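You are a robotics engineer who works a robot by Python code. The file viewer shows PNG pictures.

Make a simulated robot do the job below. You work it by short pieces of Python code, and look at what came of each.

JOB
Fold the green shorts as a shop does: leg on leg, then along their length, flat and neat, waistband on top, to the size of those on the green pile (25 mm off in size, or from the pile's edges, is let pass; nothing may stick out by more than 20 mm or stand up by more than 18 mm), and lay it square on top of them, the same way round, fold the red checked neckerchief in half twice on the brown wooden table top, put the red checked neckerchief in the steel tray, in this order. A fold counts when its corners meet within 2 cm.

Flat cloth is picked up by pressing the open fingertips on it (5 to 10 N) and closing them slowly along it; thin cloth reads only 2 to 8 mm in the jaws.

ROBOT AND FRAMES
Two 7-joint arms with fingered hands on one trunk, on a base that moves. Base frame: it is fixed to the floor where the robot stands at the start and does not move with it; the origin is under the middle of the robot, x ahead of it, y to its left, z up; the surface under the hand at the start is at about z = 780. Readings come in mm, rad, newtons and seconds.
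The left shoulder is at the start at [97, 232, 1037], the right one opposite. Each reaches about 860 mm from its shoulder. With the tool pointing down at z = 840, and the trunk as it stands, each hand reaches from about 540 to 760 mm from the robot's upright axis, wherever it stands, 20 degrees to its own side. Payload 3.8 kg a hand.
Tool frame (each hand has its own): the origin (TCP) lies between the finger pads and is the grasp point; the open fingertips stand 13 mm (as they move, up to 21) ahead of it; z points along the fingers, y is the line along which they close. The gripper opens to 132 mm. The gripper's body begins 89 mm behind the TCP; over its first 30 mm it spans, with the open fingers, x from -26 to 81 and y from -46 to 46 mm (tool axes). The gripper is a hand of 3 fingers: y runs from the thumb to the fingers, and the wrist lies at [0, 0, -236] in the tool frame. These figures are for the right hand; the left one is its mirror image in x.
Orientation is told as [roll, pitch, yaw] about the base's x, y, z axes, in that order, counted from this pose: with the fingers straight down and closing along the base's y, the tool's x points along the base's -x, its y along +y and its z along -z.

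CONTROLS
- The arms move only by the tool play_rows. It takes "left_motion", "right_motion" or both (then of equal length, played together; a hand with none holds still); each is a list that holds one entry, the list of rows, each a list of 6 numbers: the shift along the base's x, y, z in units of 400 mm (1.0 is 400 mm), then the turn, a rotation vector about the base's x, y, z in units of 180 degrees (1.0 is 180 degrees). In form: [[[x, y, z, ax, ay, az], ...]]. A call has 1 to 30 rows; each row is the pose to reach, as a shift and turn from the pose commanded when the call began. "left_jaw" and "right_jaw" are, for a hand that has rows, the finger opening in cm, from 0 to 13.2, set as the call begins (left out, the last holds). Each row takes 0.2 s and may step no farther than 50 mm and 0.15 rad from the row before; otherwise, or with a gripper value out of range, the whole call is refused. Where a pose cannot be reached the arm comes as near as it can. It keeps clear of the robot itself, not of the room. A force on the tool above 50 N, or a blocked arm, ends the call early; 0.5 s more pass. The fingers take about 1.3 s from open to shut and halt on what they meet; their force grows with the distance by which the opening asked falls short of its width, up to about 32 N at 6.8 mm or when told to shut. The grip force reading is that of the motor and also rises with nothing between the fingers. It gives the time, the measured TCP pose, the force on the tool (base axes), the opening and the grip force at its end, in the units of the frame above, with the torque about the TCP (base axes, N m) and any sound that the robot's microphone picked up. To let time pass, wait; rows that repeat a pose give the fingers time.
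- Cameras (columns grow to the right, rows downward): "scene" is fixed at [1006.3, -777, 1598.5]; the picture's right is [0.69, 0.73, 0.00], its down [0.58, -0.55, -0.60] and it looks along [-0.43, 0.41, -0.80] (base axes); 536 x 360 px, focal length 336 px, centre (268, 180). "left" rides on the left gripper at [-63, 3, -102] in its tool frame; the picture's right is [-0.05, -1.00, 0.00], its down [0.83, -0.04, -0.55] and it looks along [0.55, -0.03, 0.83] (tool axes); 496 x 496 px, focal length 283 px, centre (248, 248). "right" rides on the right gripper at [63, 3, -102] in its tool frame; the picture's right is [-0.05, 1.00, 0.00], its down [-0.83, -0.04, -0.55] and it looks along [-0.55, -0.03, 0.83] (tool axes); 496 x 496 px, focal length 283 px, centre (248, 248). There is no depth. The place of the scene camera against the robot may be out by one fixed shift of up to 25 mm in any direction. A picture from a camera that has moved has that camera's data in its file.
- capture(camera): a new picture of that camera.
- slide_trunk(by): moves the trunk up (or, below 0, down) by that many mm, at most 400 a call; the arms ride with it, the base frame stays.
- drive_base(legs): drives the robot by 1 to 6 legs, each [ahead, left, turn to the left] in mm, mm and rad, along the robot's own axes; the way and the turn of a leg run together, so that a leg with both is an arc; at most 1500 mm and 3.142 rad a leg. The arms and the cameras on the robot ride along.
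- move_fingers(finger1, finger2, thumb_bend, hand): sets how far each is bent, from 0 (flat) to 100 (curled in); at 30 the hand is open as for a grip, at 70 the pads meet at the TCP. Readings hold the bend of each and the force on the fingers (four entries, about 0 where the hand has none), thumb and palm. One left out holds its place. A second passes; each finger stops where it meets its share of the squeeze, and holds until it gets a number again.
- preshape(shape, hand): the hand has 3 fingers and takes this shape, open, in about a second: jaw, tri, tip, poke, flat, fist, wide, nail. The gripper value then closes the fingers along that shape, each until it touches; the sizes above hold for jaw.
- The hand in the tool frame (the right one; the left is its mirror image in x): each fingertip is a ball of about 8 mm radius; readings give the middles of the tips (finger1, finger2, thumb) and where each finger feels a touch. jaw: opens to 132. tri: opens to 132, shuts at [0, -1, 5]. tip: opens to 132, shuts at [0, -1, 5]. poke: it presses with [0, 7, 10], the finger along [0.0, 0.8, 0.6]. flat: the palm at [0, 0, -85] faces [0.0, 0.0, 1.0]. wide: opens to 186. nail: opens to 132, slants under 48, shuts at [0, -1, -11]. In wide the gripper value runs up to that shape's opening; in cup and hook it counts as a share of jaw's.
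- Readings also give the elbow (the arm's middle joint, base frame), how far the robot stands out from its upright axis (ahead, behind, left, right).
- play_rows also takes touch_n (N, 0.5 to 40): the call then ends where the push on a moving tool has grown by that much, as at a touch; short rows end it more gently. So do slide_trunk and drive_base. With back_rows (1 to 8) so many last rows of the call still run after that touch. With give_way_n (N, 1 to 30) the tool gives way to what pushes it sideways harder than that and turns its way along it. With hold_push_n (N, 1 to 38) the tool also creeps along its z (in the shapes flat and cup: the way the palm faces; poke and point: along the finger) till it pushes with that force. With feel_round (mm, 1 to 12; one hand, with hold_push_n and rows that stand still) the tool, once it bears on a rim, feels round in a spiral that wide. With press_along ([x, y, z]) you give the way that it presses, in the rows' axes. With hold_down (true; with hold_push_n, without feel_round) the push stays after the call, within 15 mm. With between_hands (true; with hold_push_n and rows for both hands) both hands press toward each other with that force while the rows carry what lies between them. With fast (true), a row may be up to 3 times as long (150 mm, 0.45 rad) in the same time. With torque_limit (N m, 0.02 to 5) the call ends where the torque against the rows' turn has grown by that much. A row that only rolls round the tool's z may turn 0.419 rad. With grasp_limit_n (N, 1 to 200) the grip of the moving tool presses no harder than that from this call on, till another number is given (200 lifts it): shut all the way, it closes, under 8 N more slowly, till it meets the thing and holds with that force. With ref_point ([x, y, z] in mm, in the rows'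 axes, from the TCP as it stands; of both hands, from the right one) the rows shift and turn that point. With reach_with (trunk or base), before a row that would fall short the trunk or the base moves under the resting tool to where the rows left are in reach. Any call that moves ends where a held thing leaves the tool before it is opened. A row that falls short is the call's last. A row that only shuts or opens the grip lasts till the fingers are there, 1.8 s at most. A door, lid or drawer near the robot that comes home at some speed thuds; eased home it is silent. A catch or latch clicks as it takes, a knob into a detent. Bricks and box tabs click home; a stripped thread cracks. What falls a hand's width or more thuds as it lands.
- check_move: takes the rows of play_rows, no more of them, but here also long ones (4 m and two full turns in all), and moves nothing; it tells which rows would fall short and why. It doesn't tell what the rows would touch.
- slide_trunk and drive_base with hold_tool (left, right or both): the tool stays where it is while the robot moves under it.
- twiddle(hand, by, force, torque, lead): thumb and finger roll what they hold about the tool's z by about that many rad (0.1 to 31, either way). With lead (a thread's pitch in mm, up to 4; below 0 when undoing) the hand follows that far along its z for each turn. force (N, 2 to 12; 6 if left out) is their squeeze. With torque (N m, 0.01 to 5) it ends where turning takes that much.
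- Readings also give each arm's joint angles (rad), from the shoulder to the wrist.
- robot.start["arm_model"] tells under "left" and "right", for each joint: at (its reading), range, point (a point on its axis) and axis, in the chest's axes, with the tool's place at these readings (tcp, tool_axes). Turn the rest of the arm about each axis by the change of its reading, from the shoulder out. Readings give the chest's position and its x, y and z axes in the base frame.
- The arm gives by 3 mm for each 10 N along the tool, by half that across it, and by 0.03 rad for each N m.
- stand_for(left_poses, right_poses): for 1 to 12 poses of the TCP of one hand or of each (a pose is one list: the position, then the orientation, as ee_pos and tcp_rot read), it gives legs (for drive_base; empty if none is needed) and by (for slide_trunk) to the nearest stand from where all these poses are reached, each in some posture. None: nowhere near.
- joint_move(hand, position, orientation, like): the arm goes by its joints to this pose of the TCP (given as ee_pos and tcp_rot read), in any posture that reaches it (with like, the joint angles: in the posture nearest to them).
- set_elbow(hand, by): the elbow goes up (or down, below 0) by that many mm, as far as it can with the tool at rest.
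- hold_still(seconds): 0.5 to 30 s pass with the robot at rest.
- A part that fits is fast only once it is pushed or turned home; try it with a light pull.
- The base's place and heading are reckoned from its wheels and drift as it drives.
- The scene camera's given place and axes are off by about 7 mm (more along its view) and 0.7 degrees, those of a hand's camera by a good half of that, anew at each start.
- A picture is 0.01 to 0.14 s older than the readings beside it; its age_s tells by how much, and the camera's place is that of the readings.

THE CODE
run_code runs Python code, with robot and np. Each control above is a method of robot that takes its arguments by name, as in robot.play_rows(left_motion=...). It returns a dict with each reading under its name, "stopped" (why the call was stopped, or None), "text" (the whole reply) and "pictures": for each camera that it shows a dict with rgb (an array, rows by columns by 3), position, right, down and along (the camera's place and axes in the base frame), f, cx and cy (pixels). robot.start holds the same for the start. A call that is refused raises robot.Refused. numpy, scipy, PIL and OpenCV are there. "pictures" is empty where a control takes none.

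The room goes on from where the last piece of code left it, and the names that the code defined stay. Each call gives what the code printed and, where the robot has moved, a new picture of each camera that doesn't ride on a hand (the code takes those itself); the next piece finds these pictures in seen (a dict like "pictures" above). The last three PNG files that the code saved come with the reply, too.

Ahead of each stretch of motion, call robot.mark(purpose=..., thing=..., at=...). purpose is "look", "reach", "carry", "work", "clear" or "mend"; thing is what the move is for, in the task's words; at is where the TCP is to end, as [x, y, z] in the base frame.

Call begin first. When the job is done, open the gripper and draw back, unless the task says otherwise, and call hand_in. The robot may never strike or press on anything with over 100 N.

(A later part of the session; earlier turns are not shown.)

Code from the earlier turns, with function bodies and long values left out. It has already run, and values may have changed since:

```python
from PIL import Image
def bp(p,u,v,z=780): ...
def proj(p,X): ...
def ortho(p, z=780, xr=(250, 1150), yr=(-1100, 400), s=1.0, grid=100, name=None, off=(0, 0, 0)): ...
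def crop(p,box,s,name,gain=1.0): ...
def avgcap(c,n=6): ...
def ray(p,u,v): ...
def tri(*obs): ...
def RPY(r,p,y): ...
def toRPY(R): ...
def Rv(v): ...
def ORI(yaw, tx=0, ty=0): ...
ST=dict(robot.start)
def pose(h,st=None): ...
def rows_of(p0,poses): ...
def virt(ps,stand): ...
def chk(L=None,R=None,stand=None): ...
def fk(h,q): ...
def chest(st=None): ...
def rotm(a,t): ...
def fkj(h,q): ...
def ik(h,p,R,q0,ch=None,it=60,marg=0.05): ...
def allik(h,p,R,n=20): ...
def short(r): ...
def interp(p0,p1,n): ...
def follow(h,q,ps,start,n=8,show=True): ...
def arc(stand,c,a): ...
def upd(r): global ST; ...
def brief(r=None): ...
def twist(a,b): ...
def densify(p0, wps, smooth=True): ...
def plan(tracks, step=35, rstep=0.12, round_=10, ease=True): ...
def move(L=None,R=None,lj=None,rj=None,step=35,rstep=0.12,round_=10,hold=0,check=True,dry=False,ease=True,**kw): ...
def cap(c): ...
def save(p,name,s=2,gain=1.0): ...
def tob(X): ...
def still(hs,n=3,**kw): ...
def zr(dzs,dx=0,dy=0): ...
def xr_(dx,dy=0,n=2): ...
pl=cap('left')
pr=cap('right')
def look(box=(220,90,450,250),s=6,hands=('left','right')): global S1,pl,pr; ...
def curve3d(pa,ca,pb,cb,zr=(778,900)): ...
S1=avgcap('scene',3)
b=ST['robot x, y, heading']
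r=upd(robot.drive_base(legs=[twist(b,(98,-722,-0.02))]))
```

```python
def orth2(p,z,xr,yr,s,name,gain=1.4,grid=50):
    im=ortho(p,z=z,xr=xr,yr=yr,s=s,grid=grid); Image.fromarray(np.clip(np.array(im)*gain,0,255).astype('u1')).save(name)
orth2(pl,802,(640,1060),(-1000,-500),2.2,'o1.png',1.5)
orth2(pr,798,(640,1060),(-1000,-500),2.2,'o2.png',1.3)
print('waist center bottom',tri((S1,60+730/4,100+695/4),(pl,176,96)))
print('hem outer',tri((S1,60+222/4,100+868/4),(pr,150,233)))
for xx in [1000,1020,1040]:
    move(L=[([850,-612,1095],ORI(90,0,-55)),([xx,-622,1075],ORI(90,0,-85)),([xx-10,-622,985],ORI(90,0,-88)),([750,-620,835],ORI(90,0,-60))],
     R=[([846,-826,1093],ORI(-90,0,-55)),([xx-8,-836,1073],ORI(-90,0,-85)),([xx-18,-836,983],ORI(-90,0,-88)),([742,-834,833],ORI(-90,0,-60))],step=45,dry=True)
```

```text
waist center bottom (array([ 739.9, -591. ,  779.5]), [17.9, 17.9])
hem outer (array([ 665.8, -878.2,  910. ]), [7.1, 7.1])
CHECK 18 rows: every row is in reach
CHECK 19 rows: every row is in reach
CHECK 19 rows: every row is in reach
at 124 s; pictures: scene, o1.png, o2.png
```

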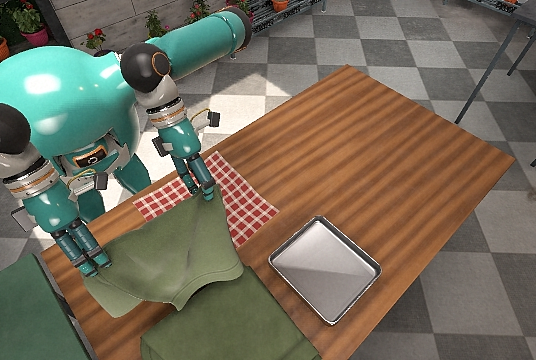

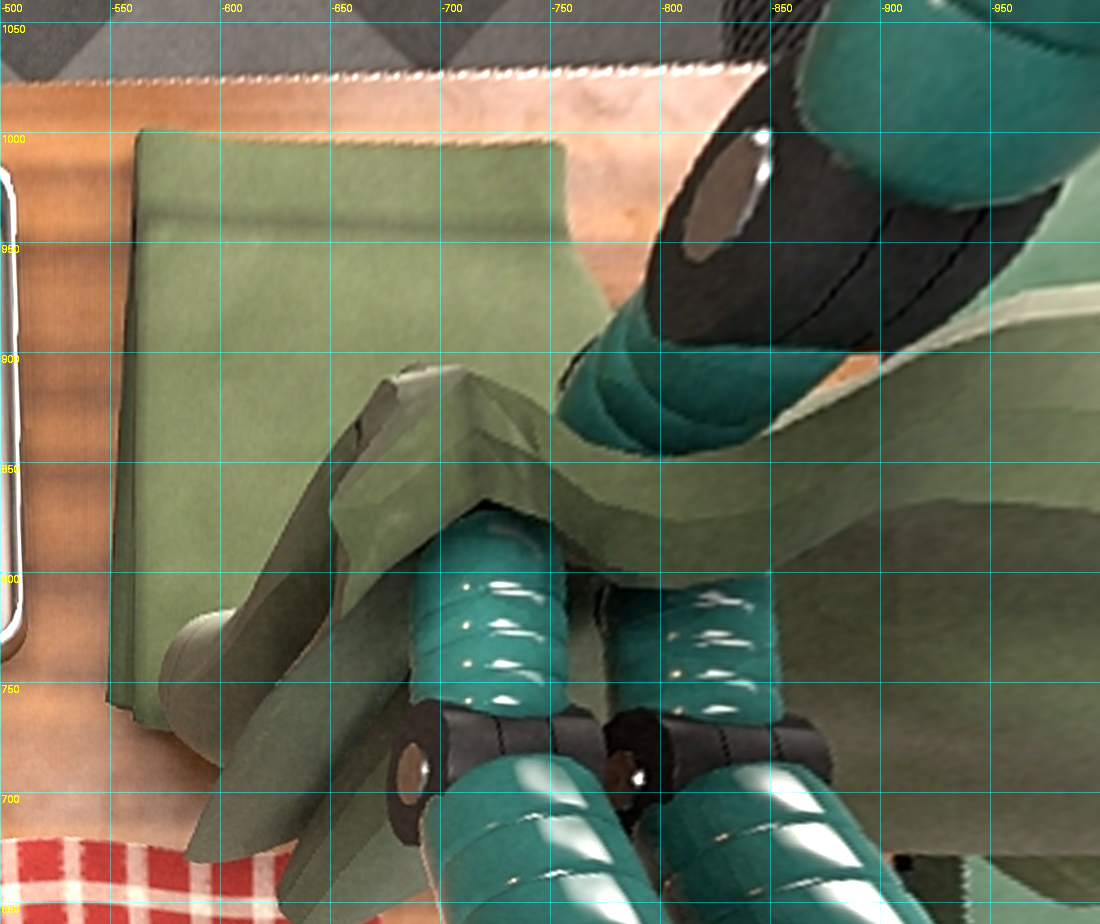

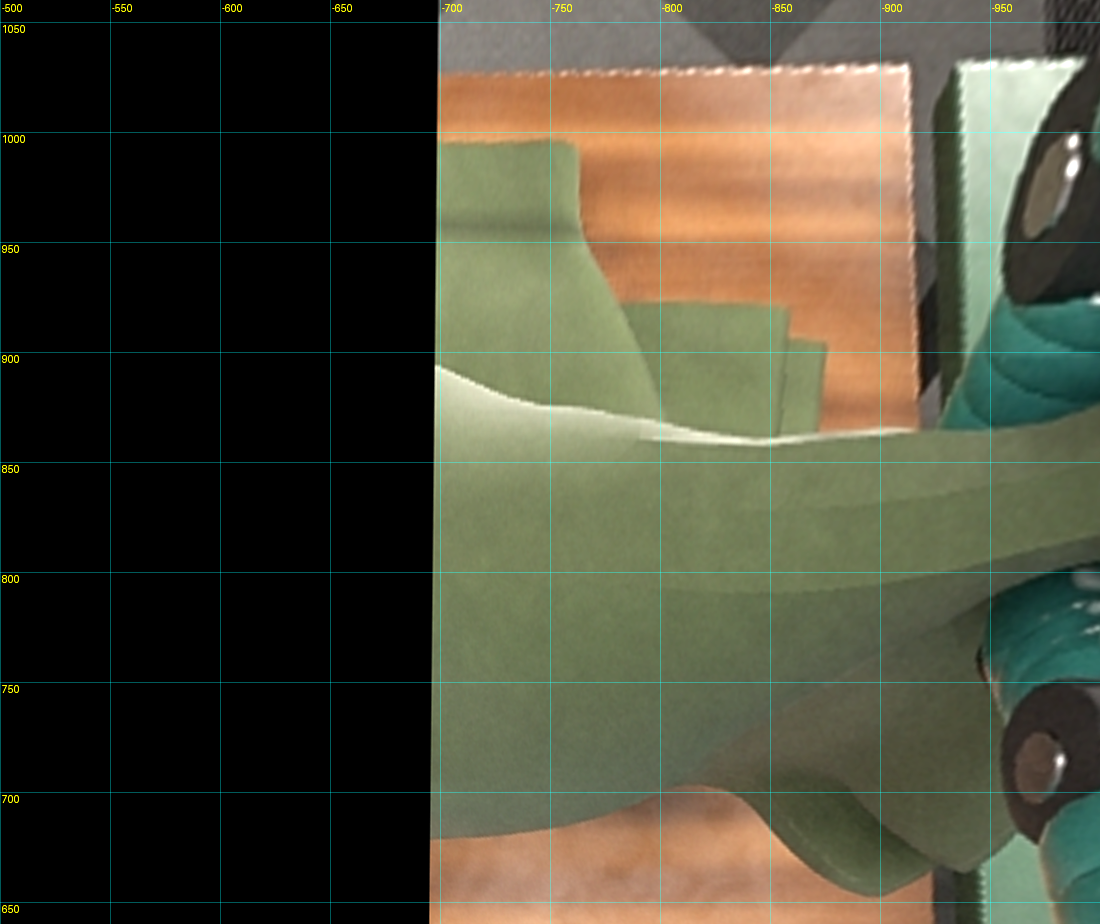

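```python
robot.mark(purpose='carry',thing='green shorts',at=[742,-810,835])
def both(x,z,lean,dy=0,gap=214,skew=8):
    return ([x+skew/2,-703+dy+gap/2,z+1],ORI(88,0,-lean)),([x-skew/2,-703+dy-gap/2,z-1],ORI(-92,0,-lean))
def move2(wps,**kw):
    W=[both(*w) for w in wps]
    return move(L=[w[0] for w in W],R=[w[1] for w in W],**kw)
r=move2([(850,1095,55),(1040,1080,82),(1042,1015,86)],step=28,rstep=0.1,round_=12,hold=2)
look(box=(60,160,400,360),s=4)
```

```text
stopped: None | t 129.4 []
left [1046.1, -595.8, 1016.6] [-86.   -2.   89.8] F [1.2, 2.0, 1.8] open 11.2 gf 32.3 ff [0.1, 0.0, 0.0, 0.0, 0.0, 0.0] q [ 2.14  0.36 -1.58  0.17 -2.7   0.28  1.38]
right [1038.1, -809.7, 1013.4] [ 86.    1.8 -90.2] F [-3.1, 3.0, -0.7] open 7.3 gf 32.1 ff [0.0, 0.1, 0.0, 0.0, 0.0, 0.0] q [ 2.13  0.35 -1.43  0.24  0.28 -0.34  1.45]
base [99.8, -704.9, -0.015] chest [149.6, -706.4, 1025.3]
at 130 s; pictures: scene, c1.png, l.png, r.png
```

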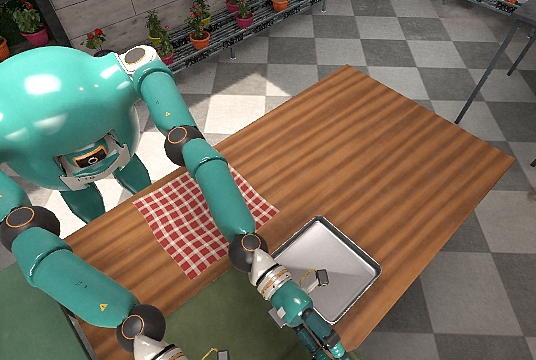

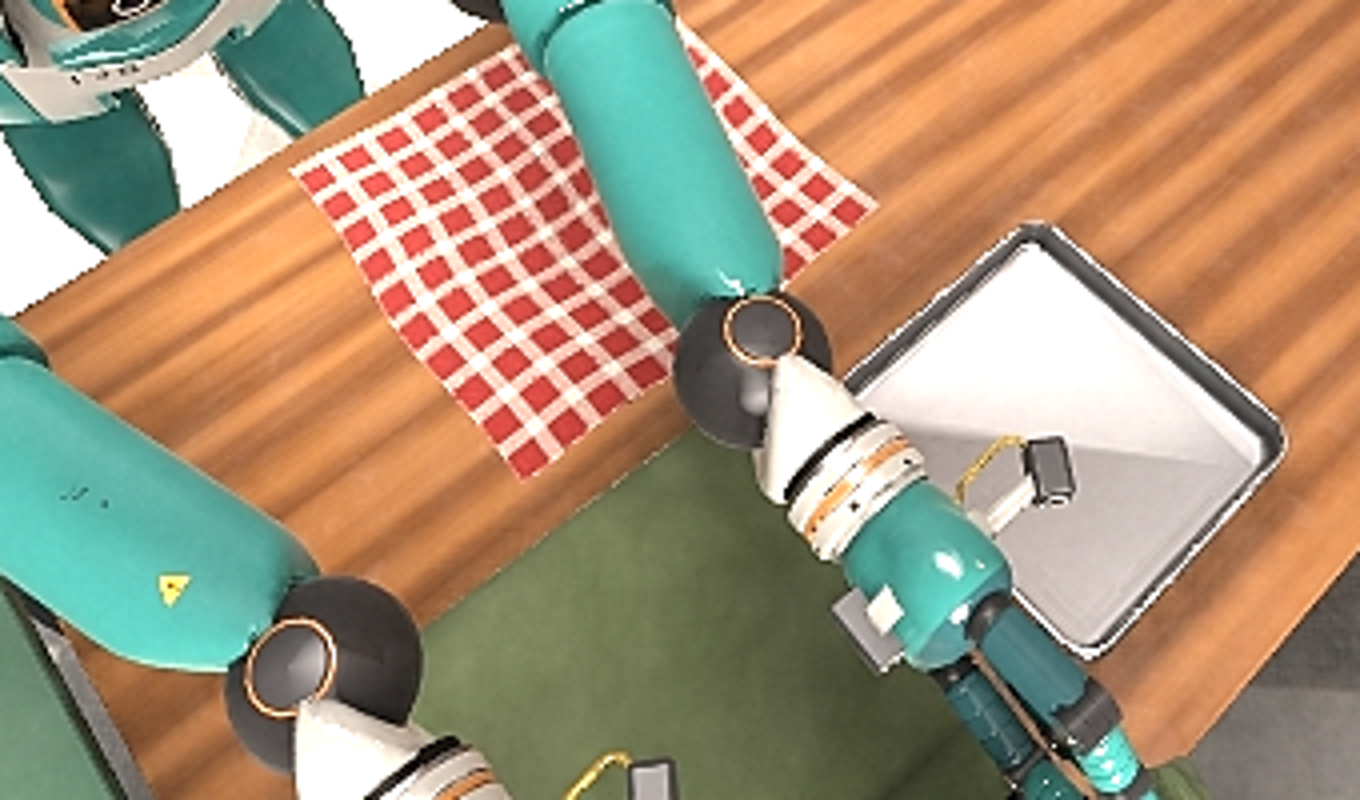

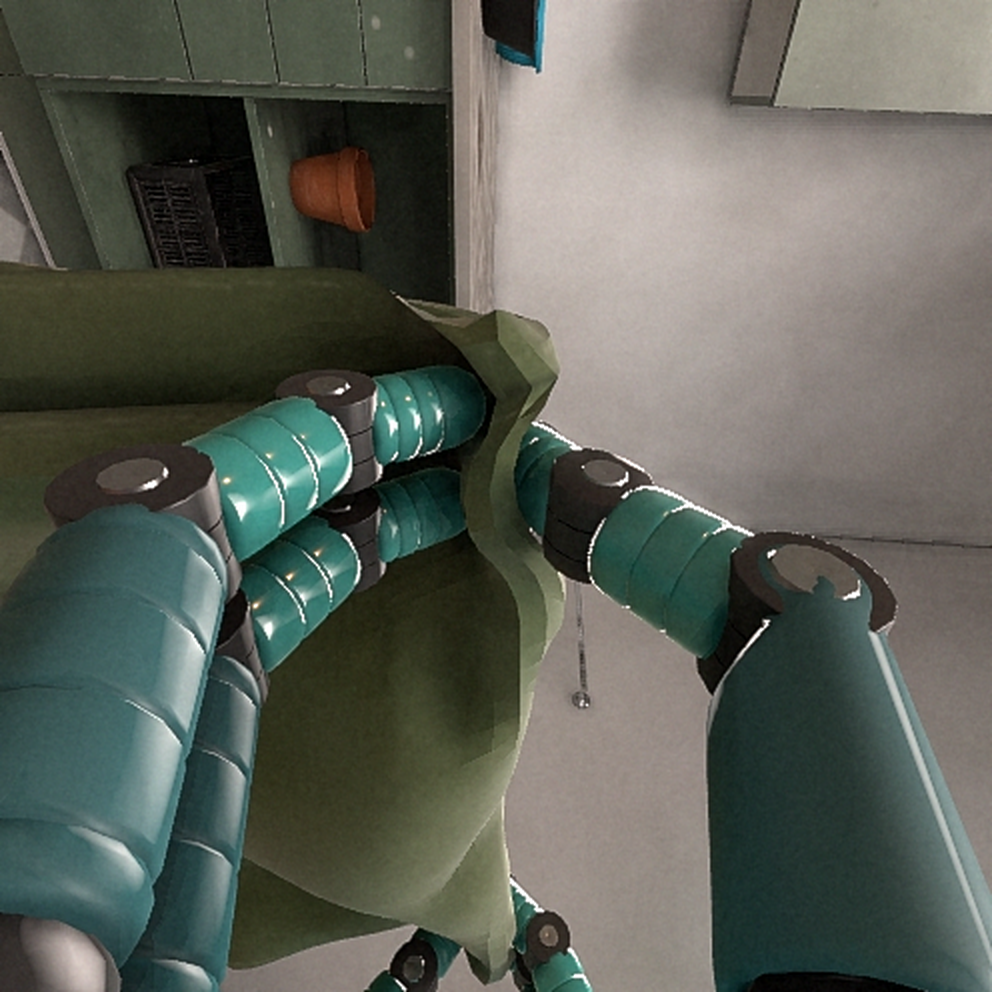

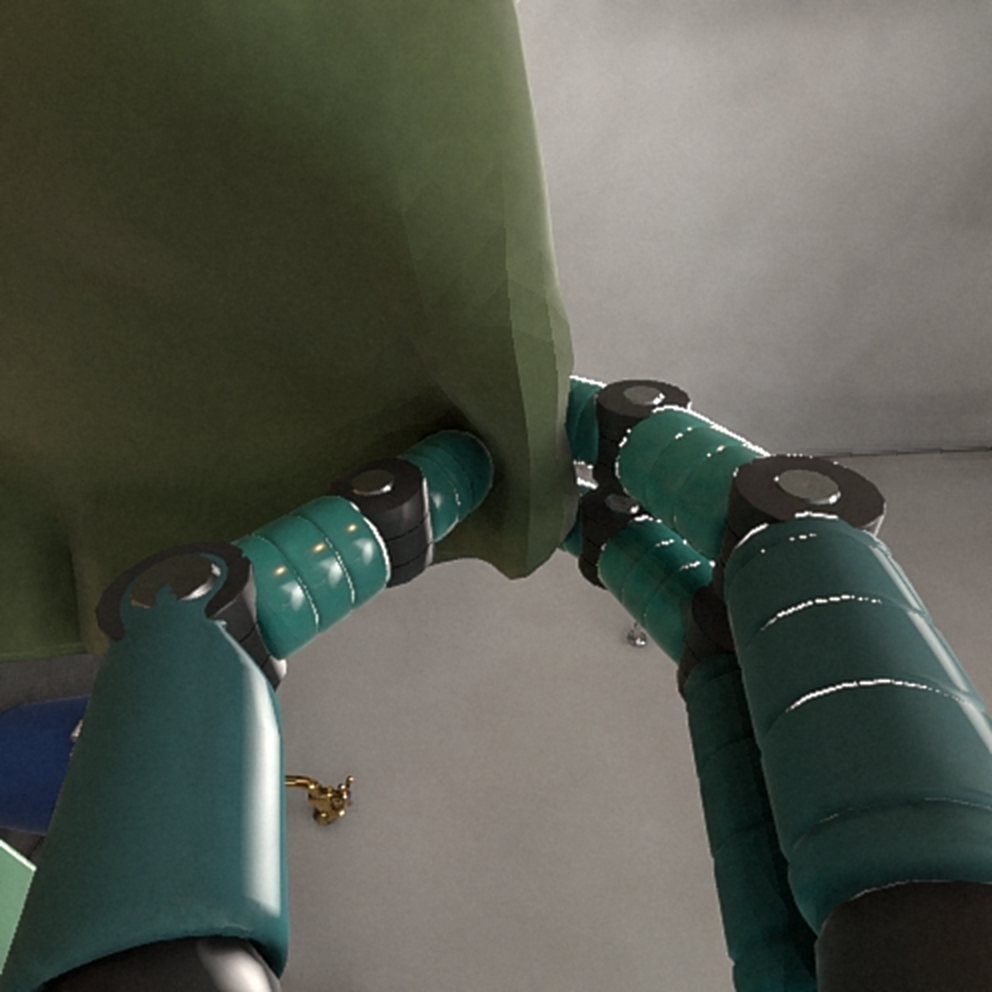

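```python
r=move2([(1030,975,86),(970,950,84),(850,900,74)],step=16,rstep=0.1,round_=10)
look(box=(60,160,400,360),s=4)
```

```text
stopped: None | t 134.9 []
left [853.7, -595.4, 899.0] [-74.   -1.8  89.3] F [1.5, 1.3, 2.3] open 10.3 gf 32.5 ff [0.1, 0.0, 0.1, 0.0, 0.1, 0.1] q [ 2.44  0.86 -2.2   1.71 -2.83  1.03  2.18]
right [846.6, -809.8, 899.3] [ 73.9   2.2 -90.6] F [-2.3, 2.9, -1.0] open 7.3 gf 31.7 ff [0.0, 0.0, 0.0, 0.0, 0.0, 0.0] q [ 1.95  0.93 -1.46  1.72  0.2  -1.18  1.71]
base [99.8, -704.9, -0.015] chest [149.4, -706.2, 1025.6]
at 135 s; pictures: scene, c1.png, l.png, r.png
```

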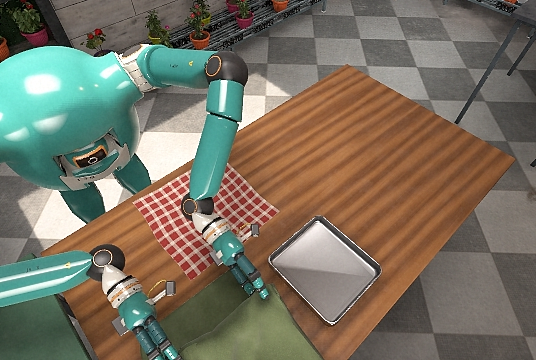

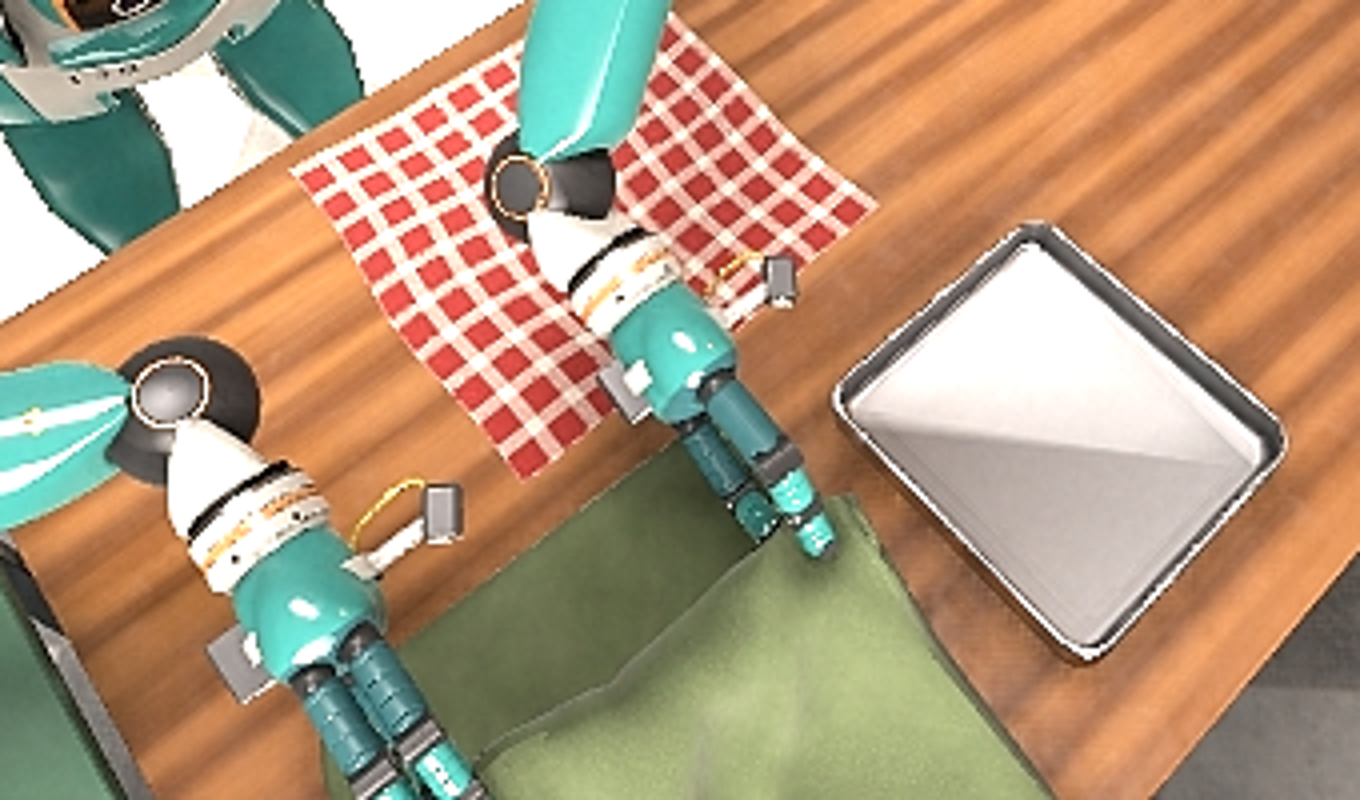

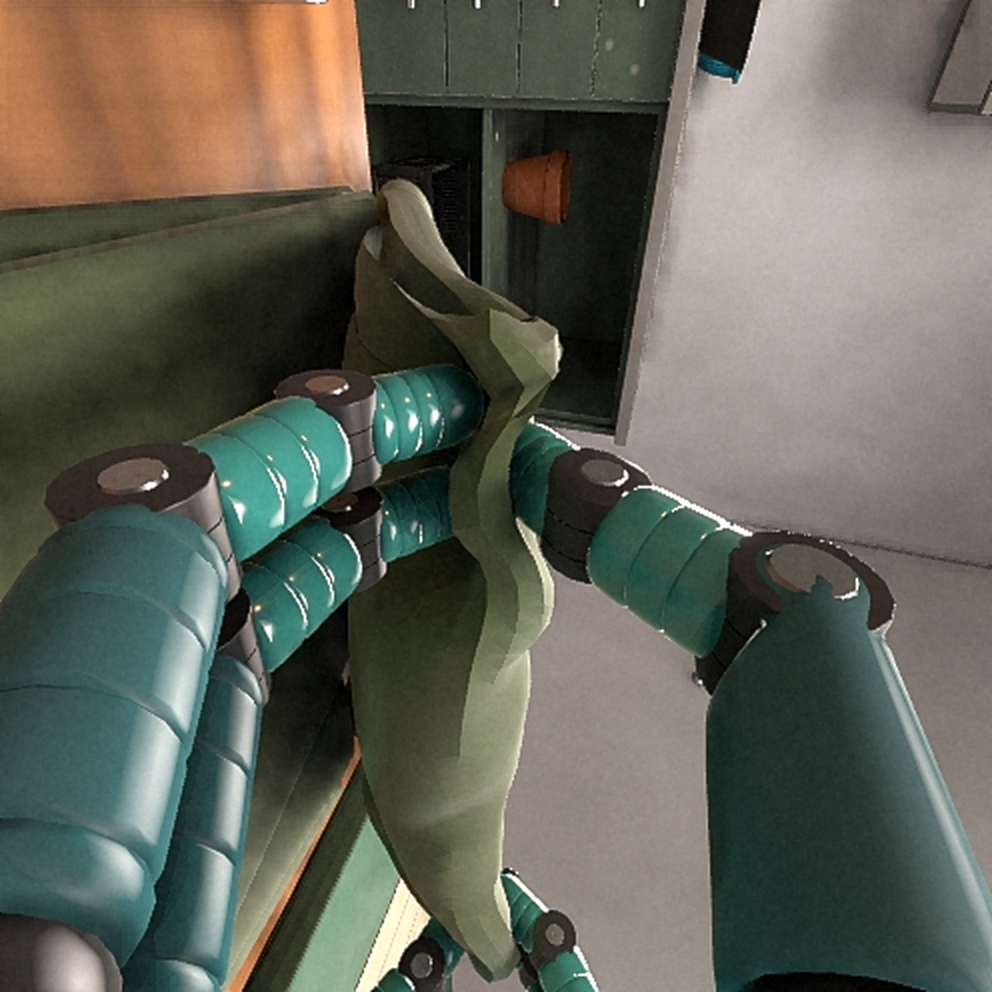

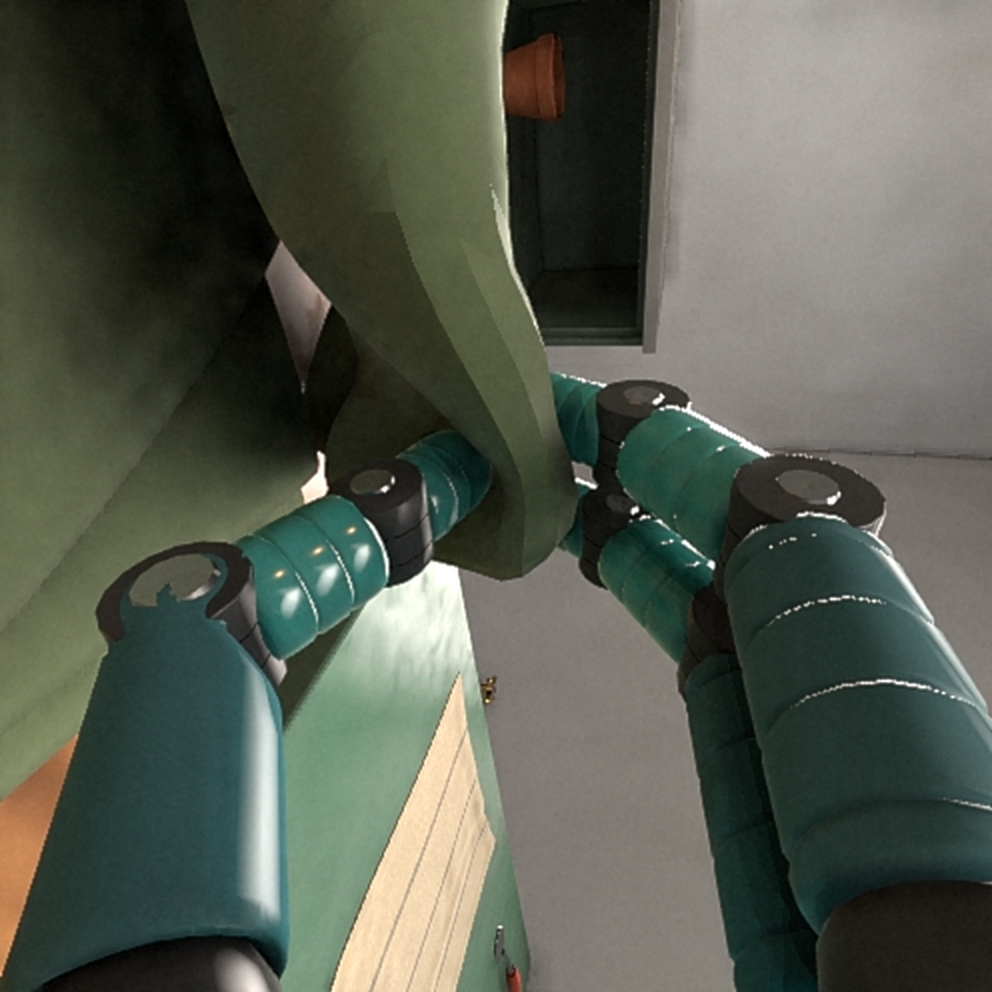

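```python
r=move2([(800,865,66),(760,838,58)],step=14,rstep=0.08)
look(box=(90,200,360,360),s=5)
orth2(S1,815,(640,1060),(-950,-500),2.2,'l.png',1.4)
save(pl,'m.png',2,1.6)
```

```text
stopped: None | t 137.4 []
left [764.6, -596.1, 839.4] [-57.8  -1.9  88.9] F [2.3, 0.8, 2.9] open 9.9 gf 31.8 ff [0.0, 0.1, 0.0, 0.0, 0.1, 0.0] q [ 2.45  0.93 -2.15  1.97 -2.59  1.07  2.07]
right [755.6, -810.0, 836.6] [ 58.2   1.5 -91.1] F [-1.6, 2.1, -0.5] open 7.0 gf 31.9 ff [0.0, 0.1, 0.1, 0.1, 0.0, 0.1] q [ 1.91  0.99 -1.44  1.98  0.44 -1.34  1.69]
base [99.8, -704.9, -0.015] chest [149.4, -706.1, 1025.4]
at 137 s; pictures: scene, r.png, l.png, m.png
```

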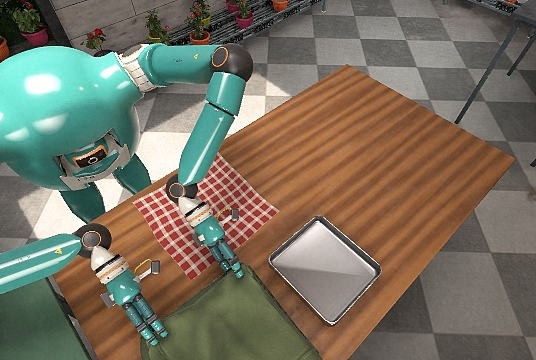

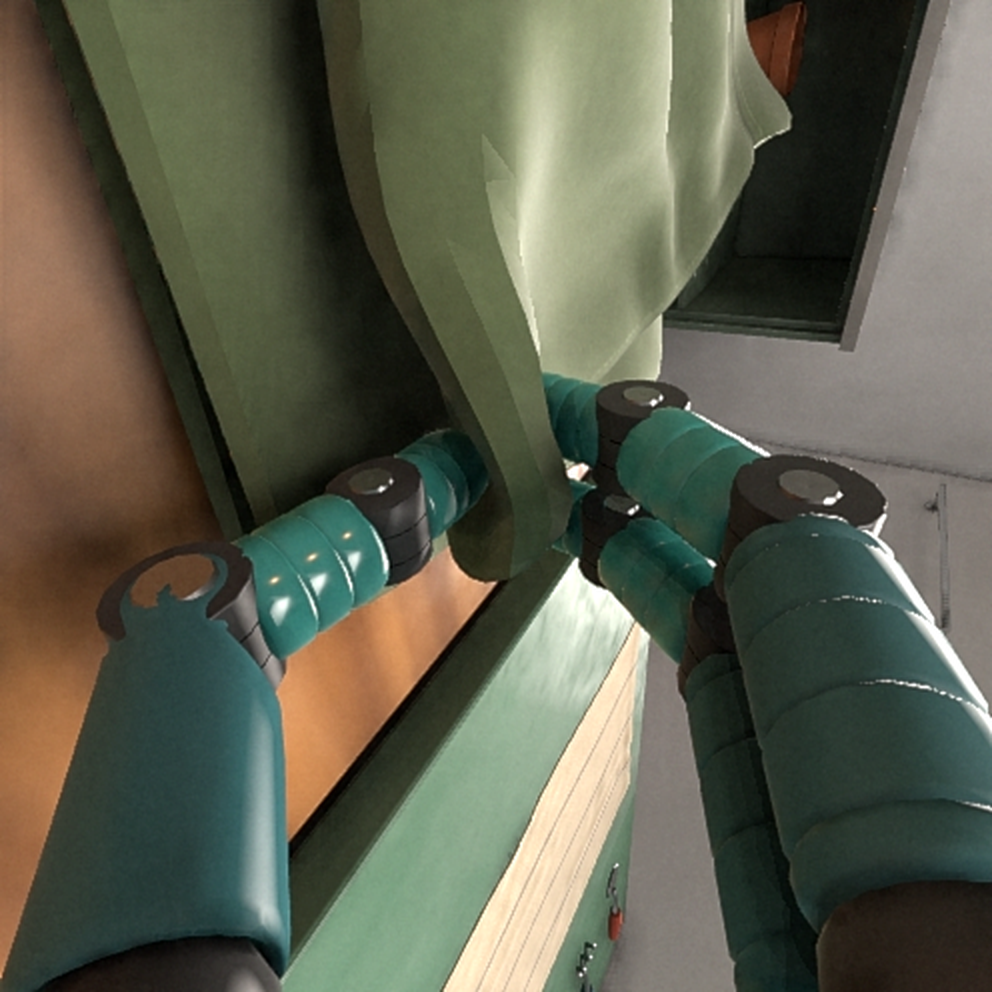

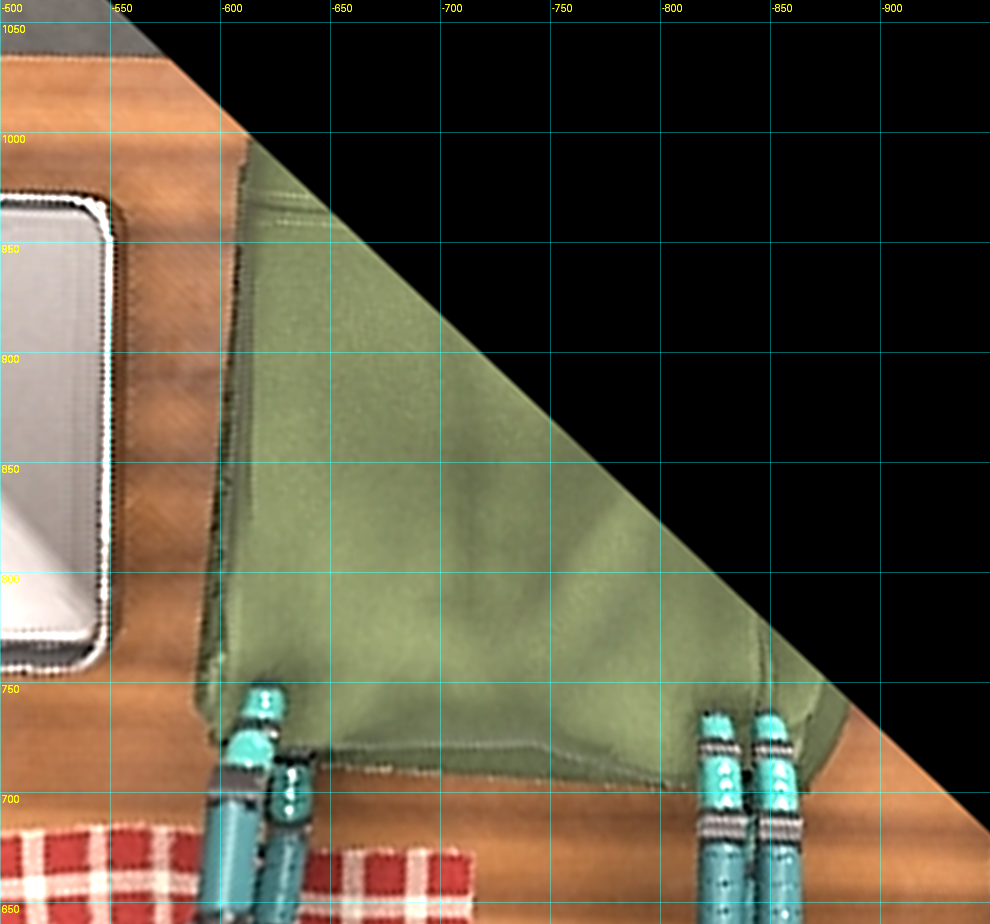

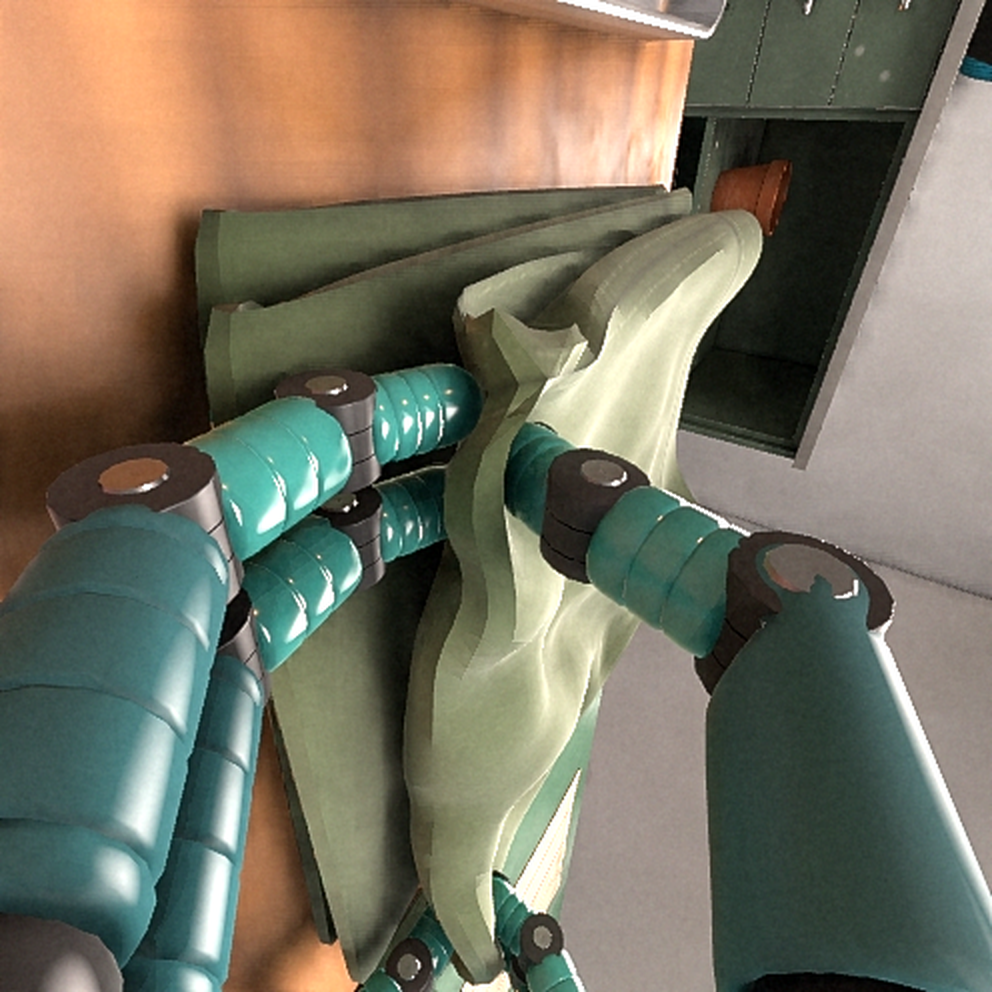

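```python
r=move2([(746,831,55)],step=8)
robot.mark(purpose='clear',thing='green shorts',at=[660,-810,900])
r=move2([(747,839,55)],lj=4.0,rj=4.0,step=5,hold=1)
r=move2([(705,840,55),(680,870,45),(690,960,25,0,260)],step=22,rstep=0.1)
look(box=(90,200,360,360),s=5)
orth2(S1,815,(640,1060),(-950,-500),2.2,'c1.png',1.4)
```

```text
stopped: None | t 138.4 []
left [749.7, -595.7, 833.1] [-55.2  -1.6  89.2] F [2.9, 0.3, 3.0] open 9.7 gf 31.8 ff [0.0, 0.0, 0.0, 0.1, 0.1, 0.0] q [ 2.46  0.94 -2.14  2.   -2.54  1.08  2.06]
right [742.3, -810.5, 830.9] [ 55.    1.8 -91.3] F [-1.4, 2.3, 0.5] open 7.0 gf 32.5 ff [0.0, 0.1, 0.0, 0.0, 0.0, 0.0] q [ 1.91  1.   -1.43  2.    0.51 -1.35  1.68]
base [99.8, -704.9, -0.015] chest [149.3, -706.2, 1025.4]
stopped: None | t 139.5 []
left [751.2, -596.7, 842.6] [-55.   -1.9  88.7] F [2.9, 1.4, 7.6] open 40.3 gf 0.0 ff [1.8, 2.8, 0.1, 0.0, 0.0, 0.0] q [ 2.48  0.95 -2.14  2.   -2.52  1.06  2.03]
right [741.9, -809.8, 838.4] [ 55.    1.8 -90.8] F [-2.8, 1.6, 0.1] open 42.7 gf 0.0 ff [0.1, 0.1, 0.1, 0.1, 0.6, 0.1] q [ 1.94  1.01 -1.44  2.01  0.53 -1.34  1.68]
base [99.8, -704.9, -0.015] chest [148.8, -706.0, 1024.6]
stopped: None | t 142.2 []
left [693.5, -572.8, 958.1] [-24.8  -0.8  88.2] F [2.5, 0.3, 2.9] open 40.3 gf 0.0 ff [0.0, 0.0, 0.1, 0.0, 0.0, 0.0] q [ 2.65  1.15 -1.84  1.81 -1.46  1.23  1.15]
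right [686.1, -832.2, 958.8] [ 24.8   0.8 -91.6] F [-2.3, 0.7, -0.7] open 39.6 gf 0.1 ff [0.0, 0.1, 0.0, 0.0, 0.1, 0.1] q [ 2.2   1.09 -1.2   1.8   1.45 -1.59  1.23]
base [99.8, -704.9, -0.015] chest [149.0, -706.2, 1025.5]
at 142 s; pictures: scene, l.png, r.png, c1.png
```

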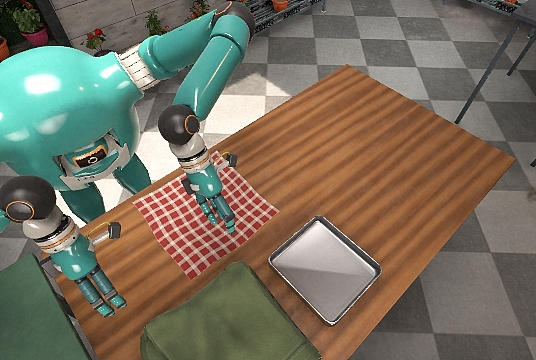

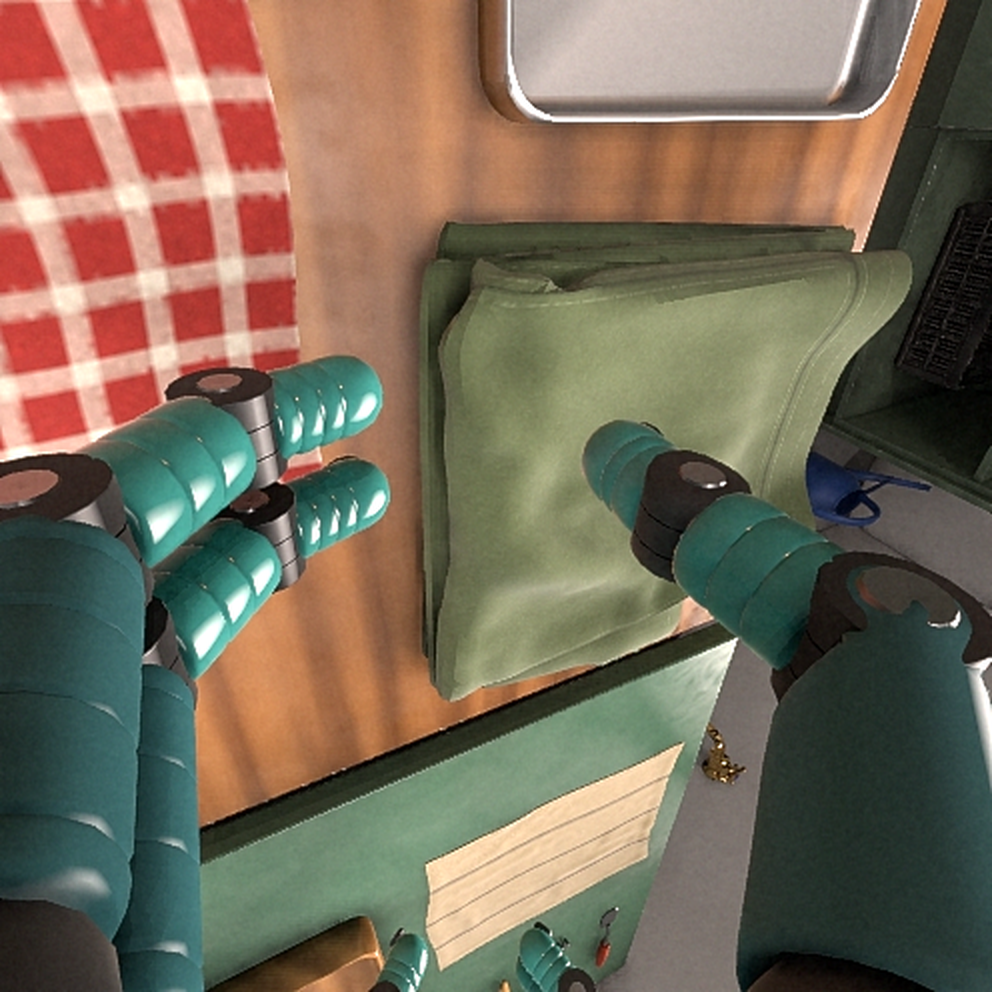

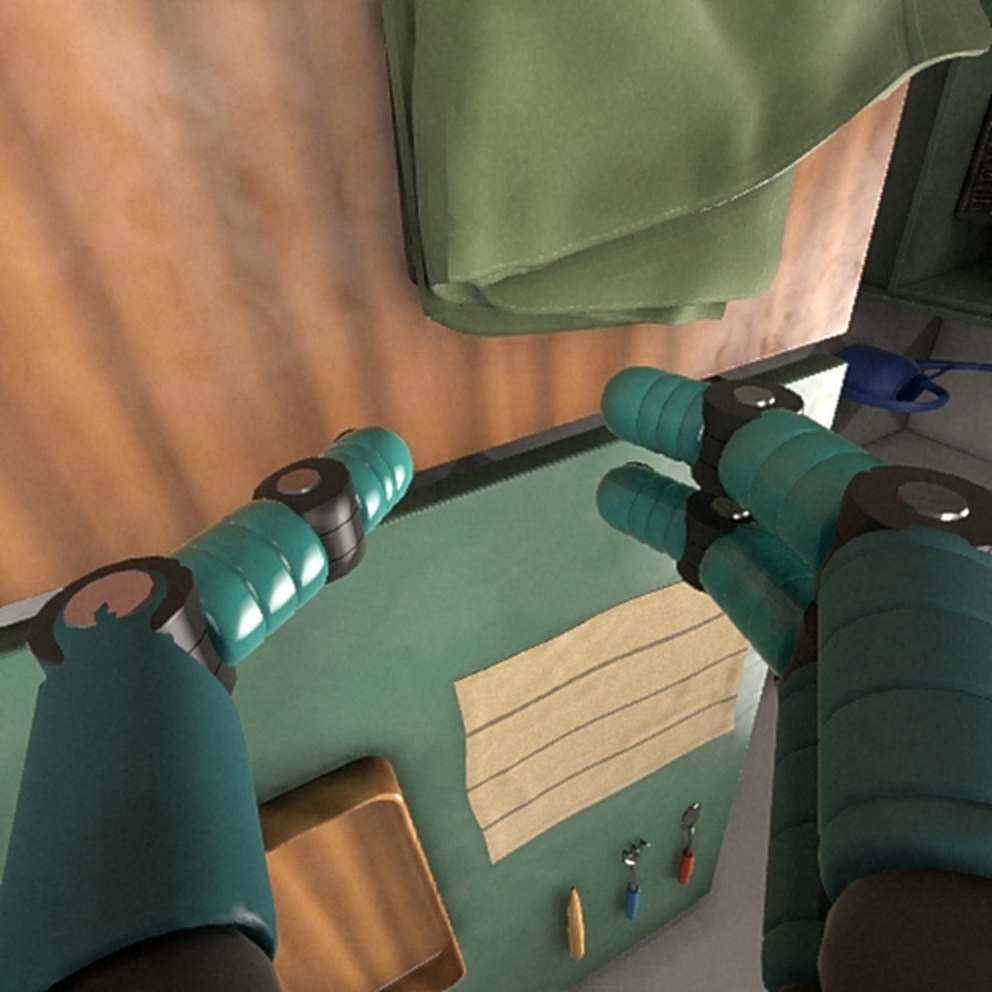

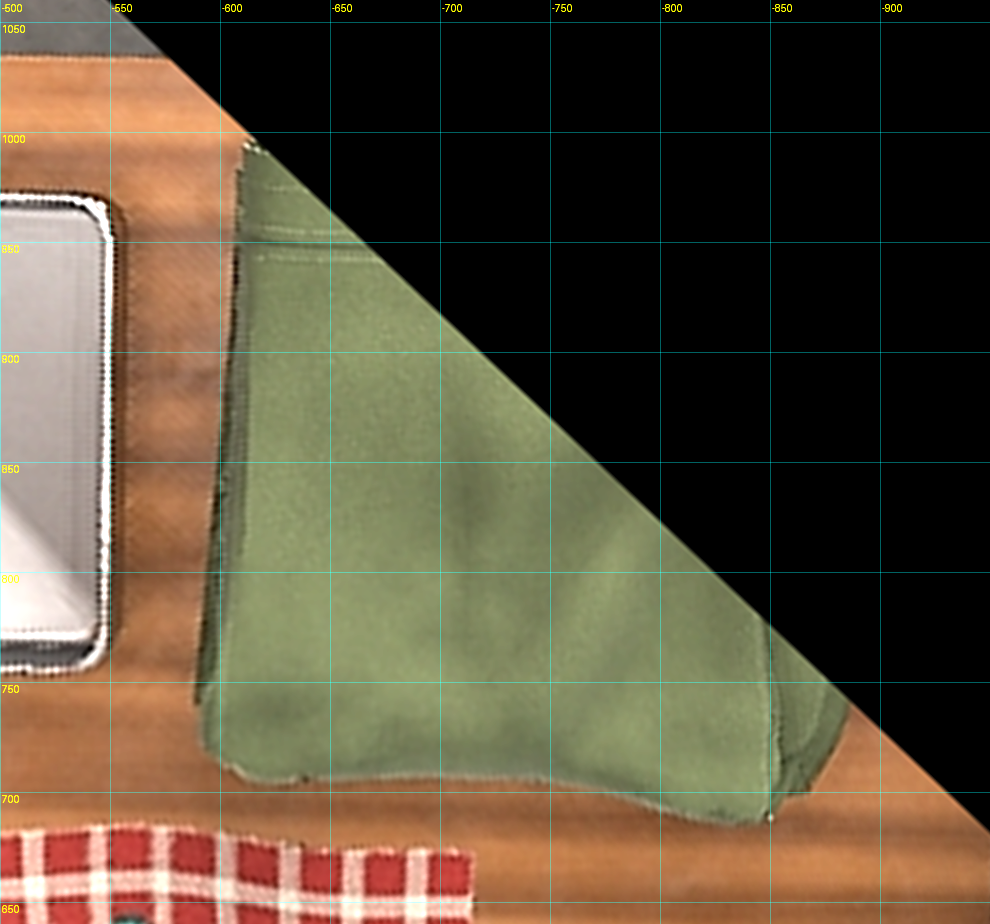

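```python
pl=avgcap('left',5);pr=avgcap('right',5);S1=avgcap('scene',5)
crop(pl,(200,95,470,365),5,'c1.png',1.7)
crop(pr,(180,0,496,190),5,'c2.png',1.5)
crop(S1,(125,245,335,360),7,'c3.png',1.6)
print(pl['position'],pr['position'])
```

```text
[ 649.2 -510.1 1050.2] [ 648.9 -769.6 1053.5]
at 142 s; pictures: c1.png, c2.png, c3.png
```

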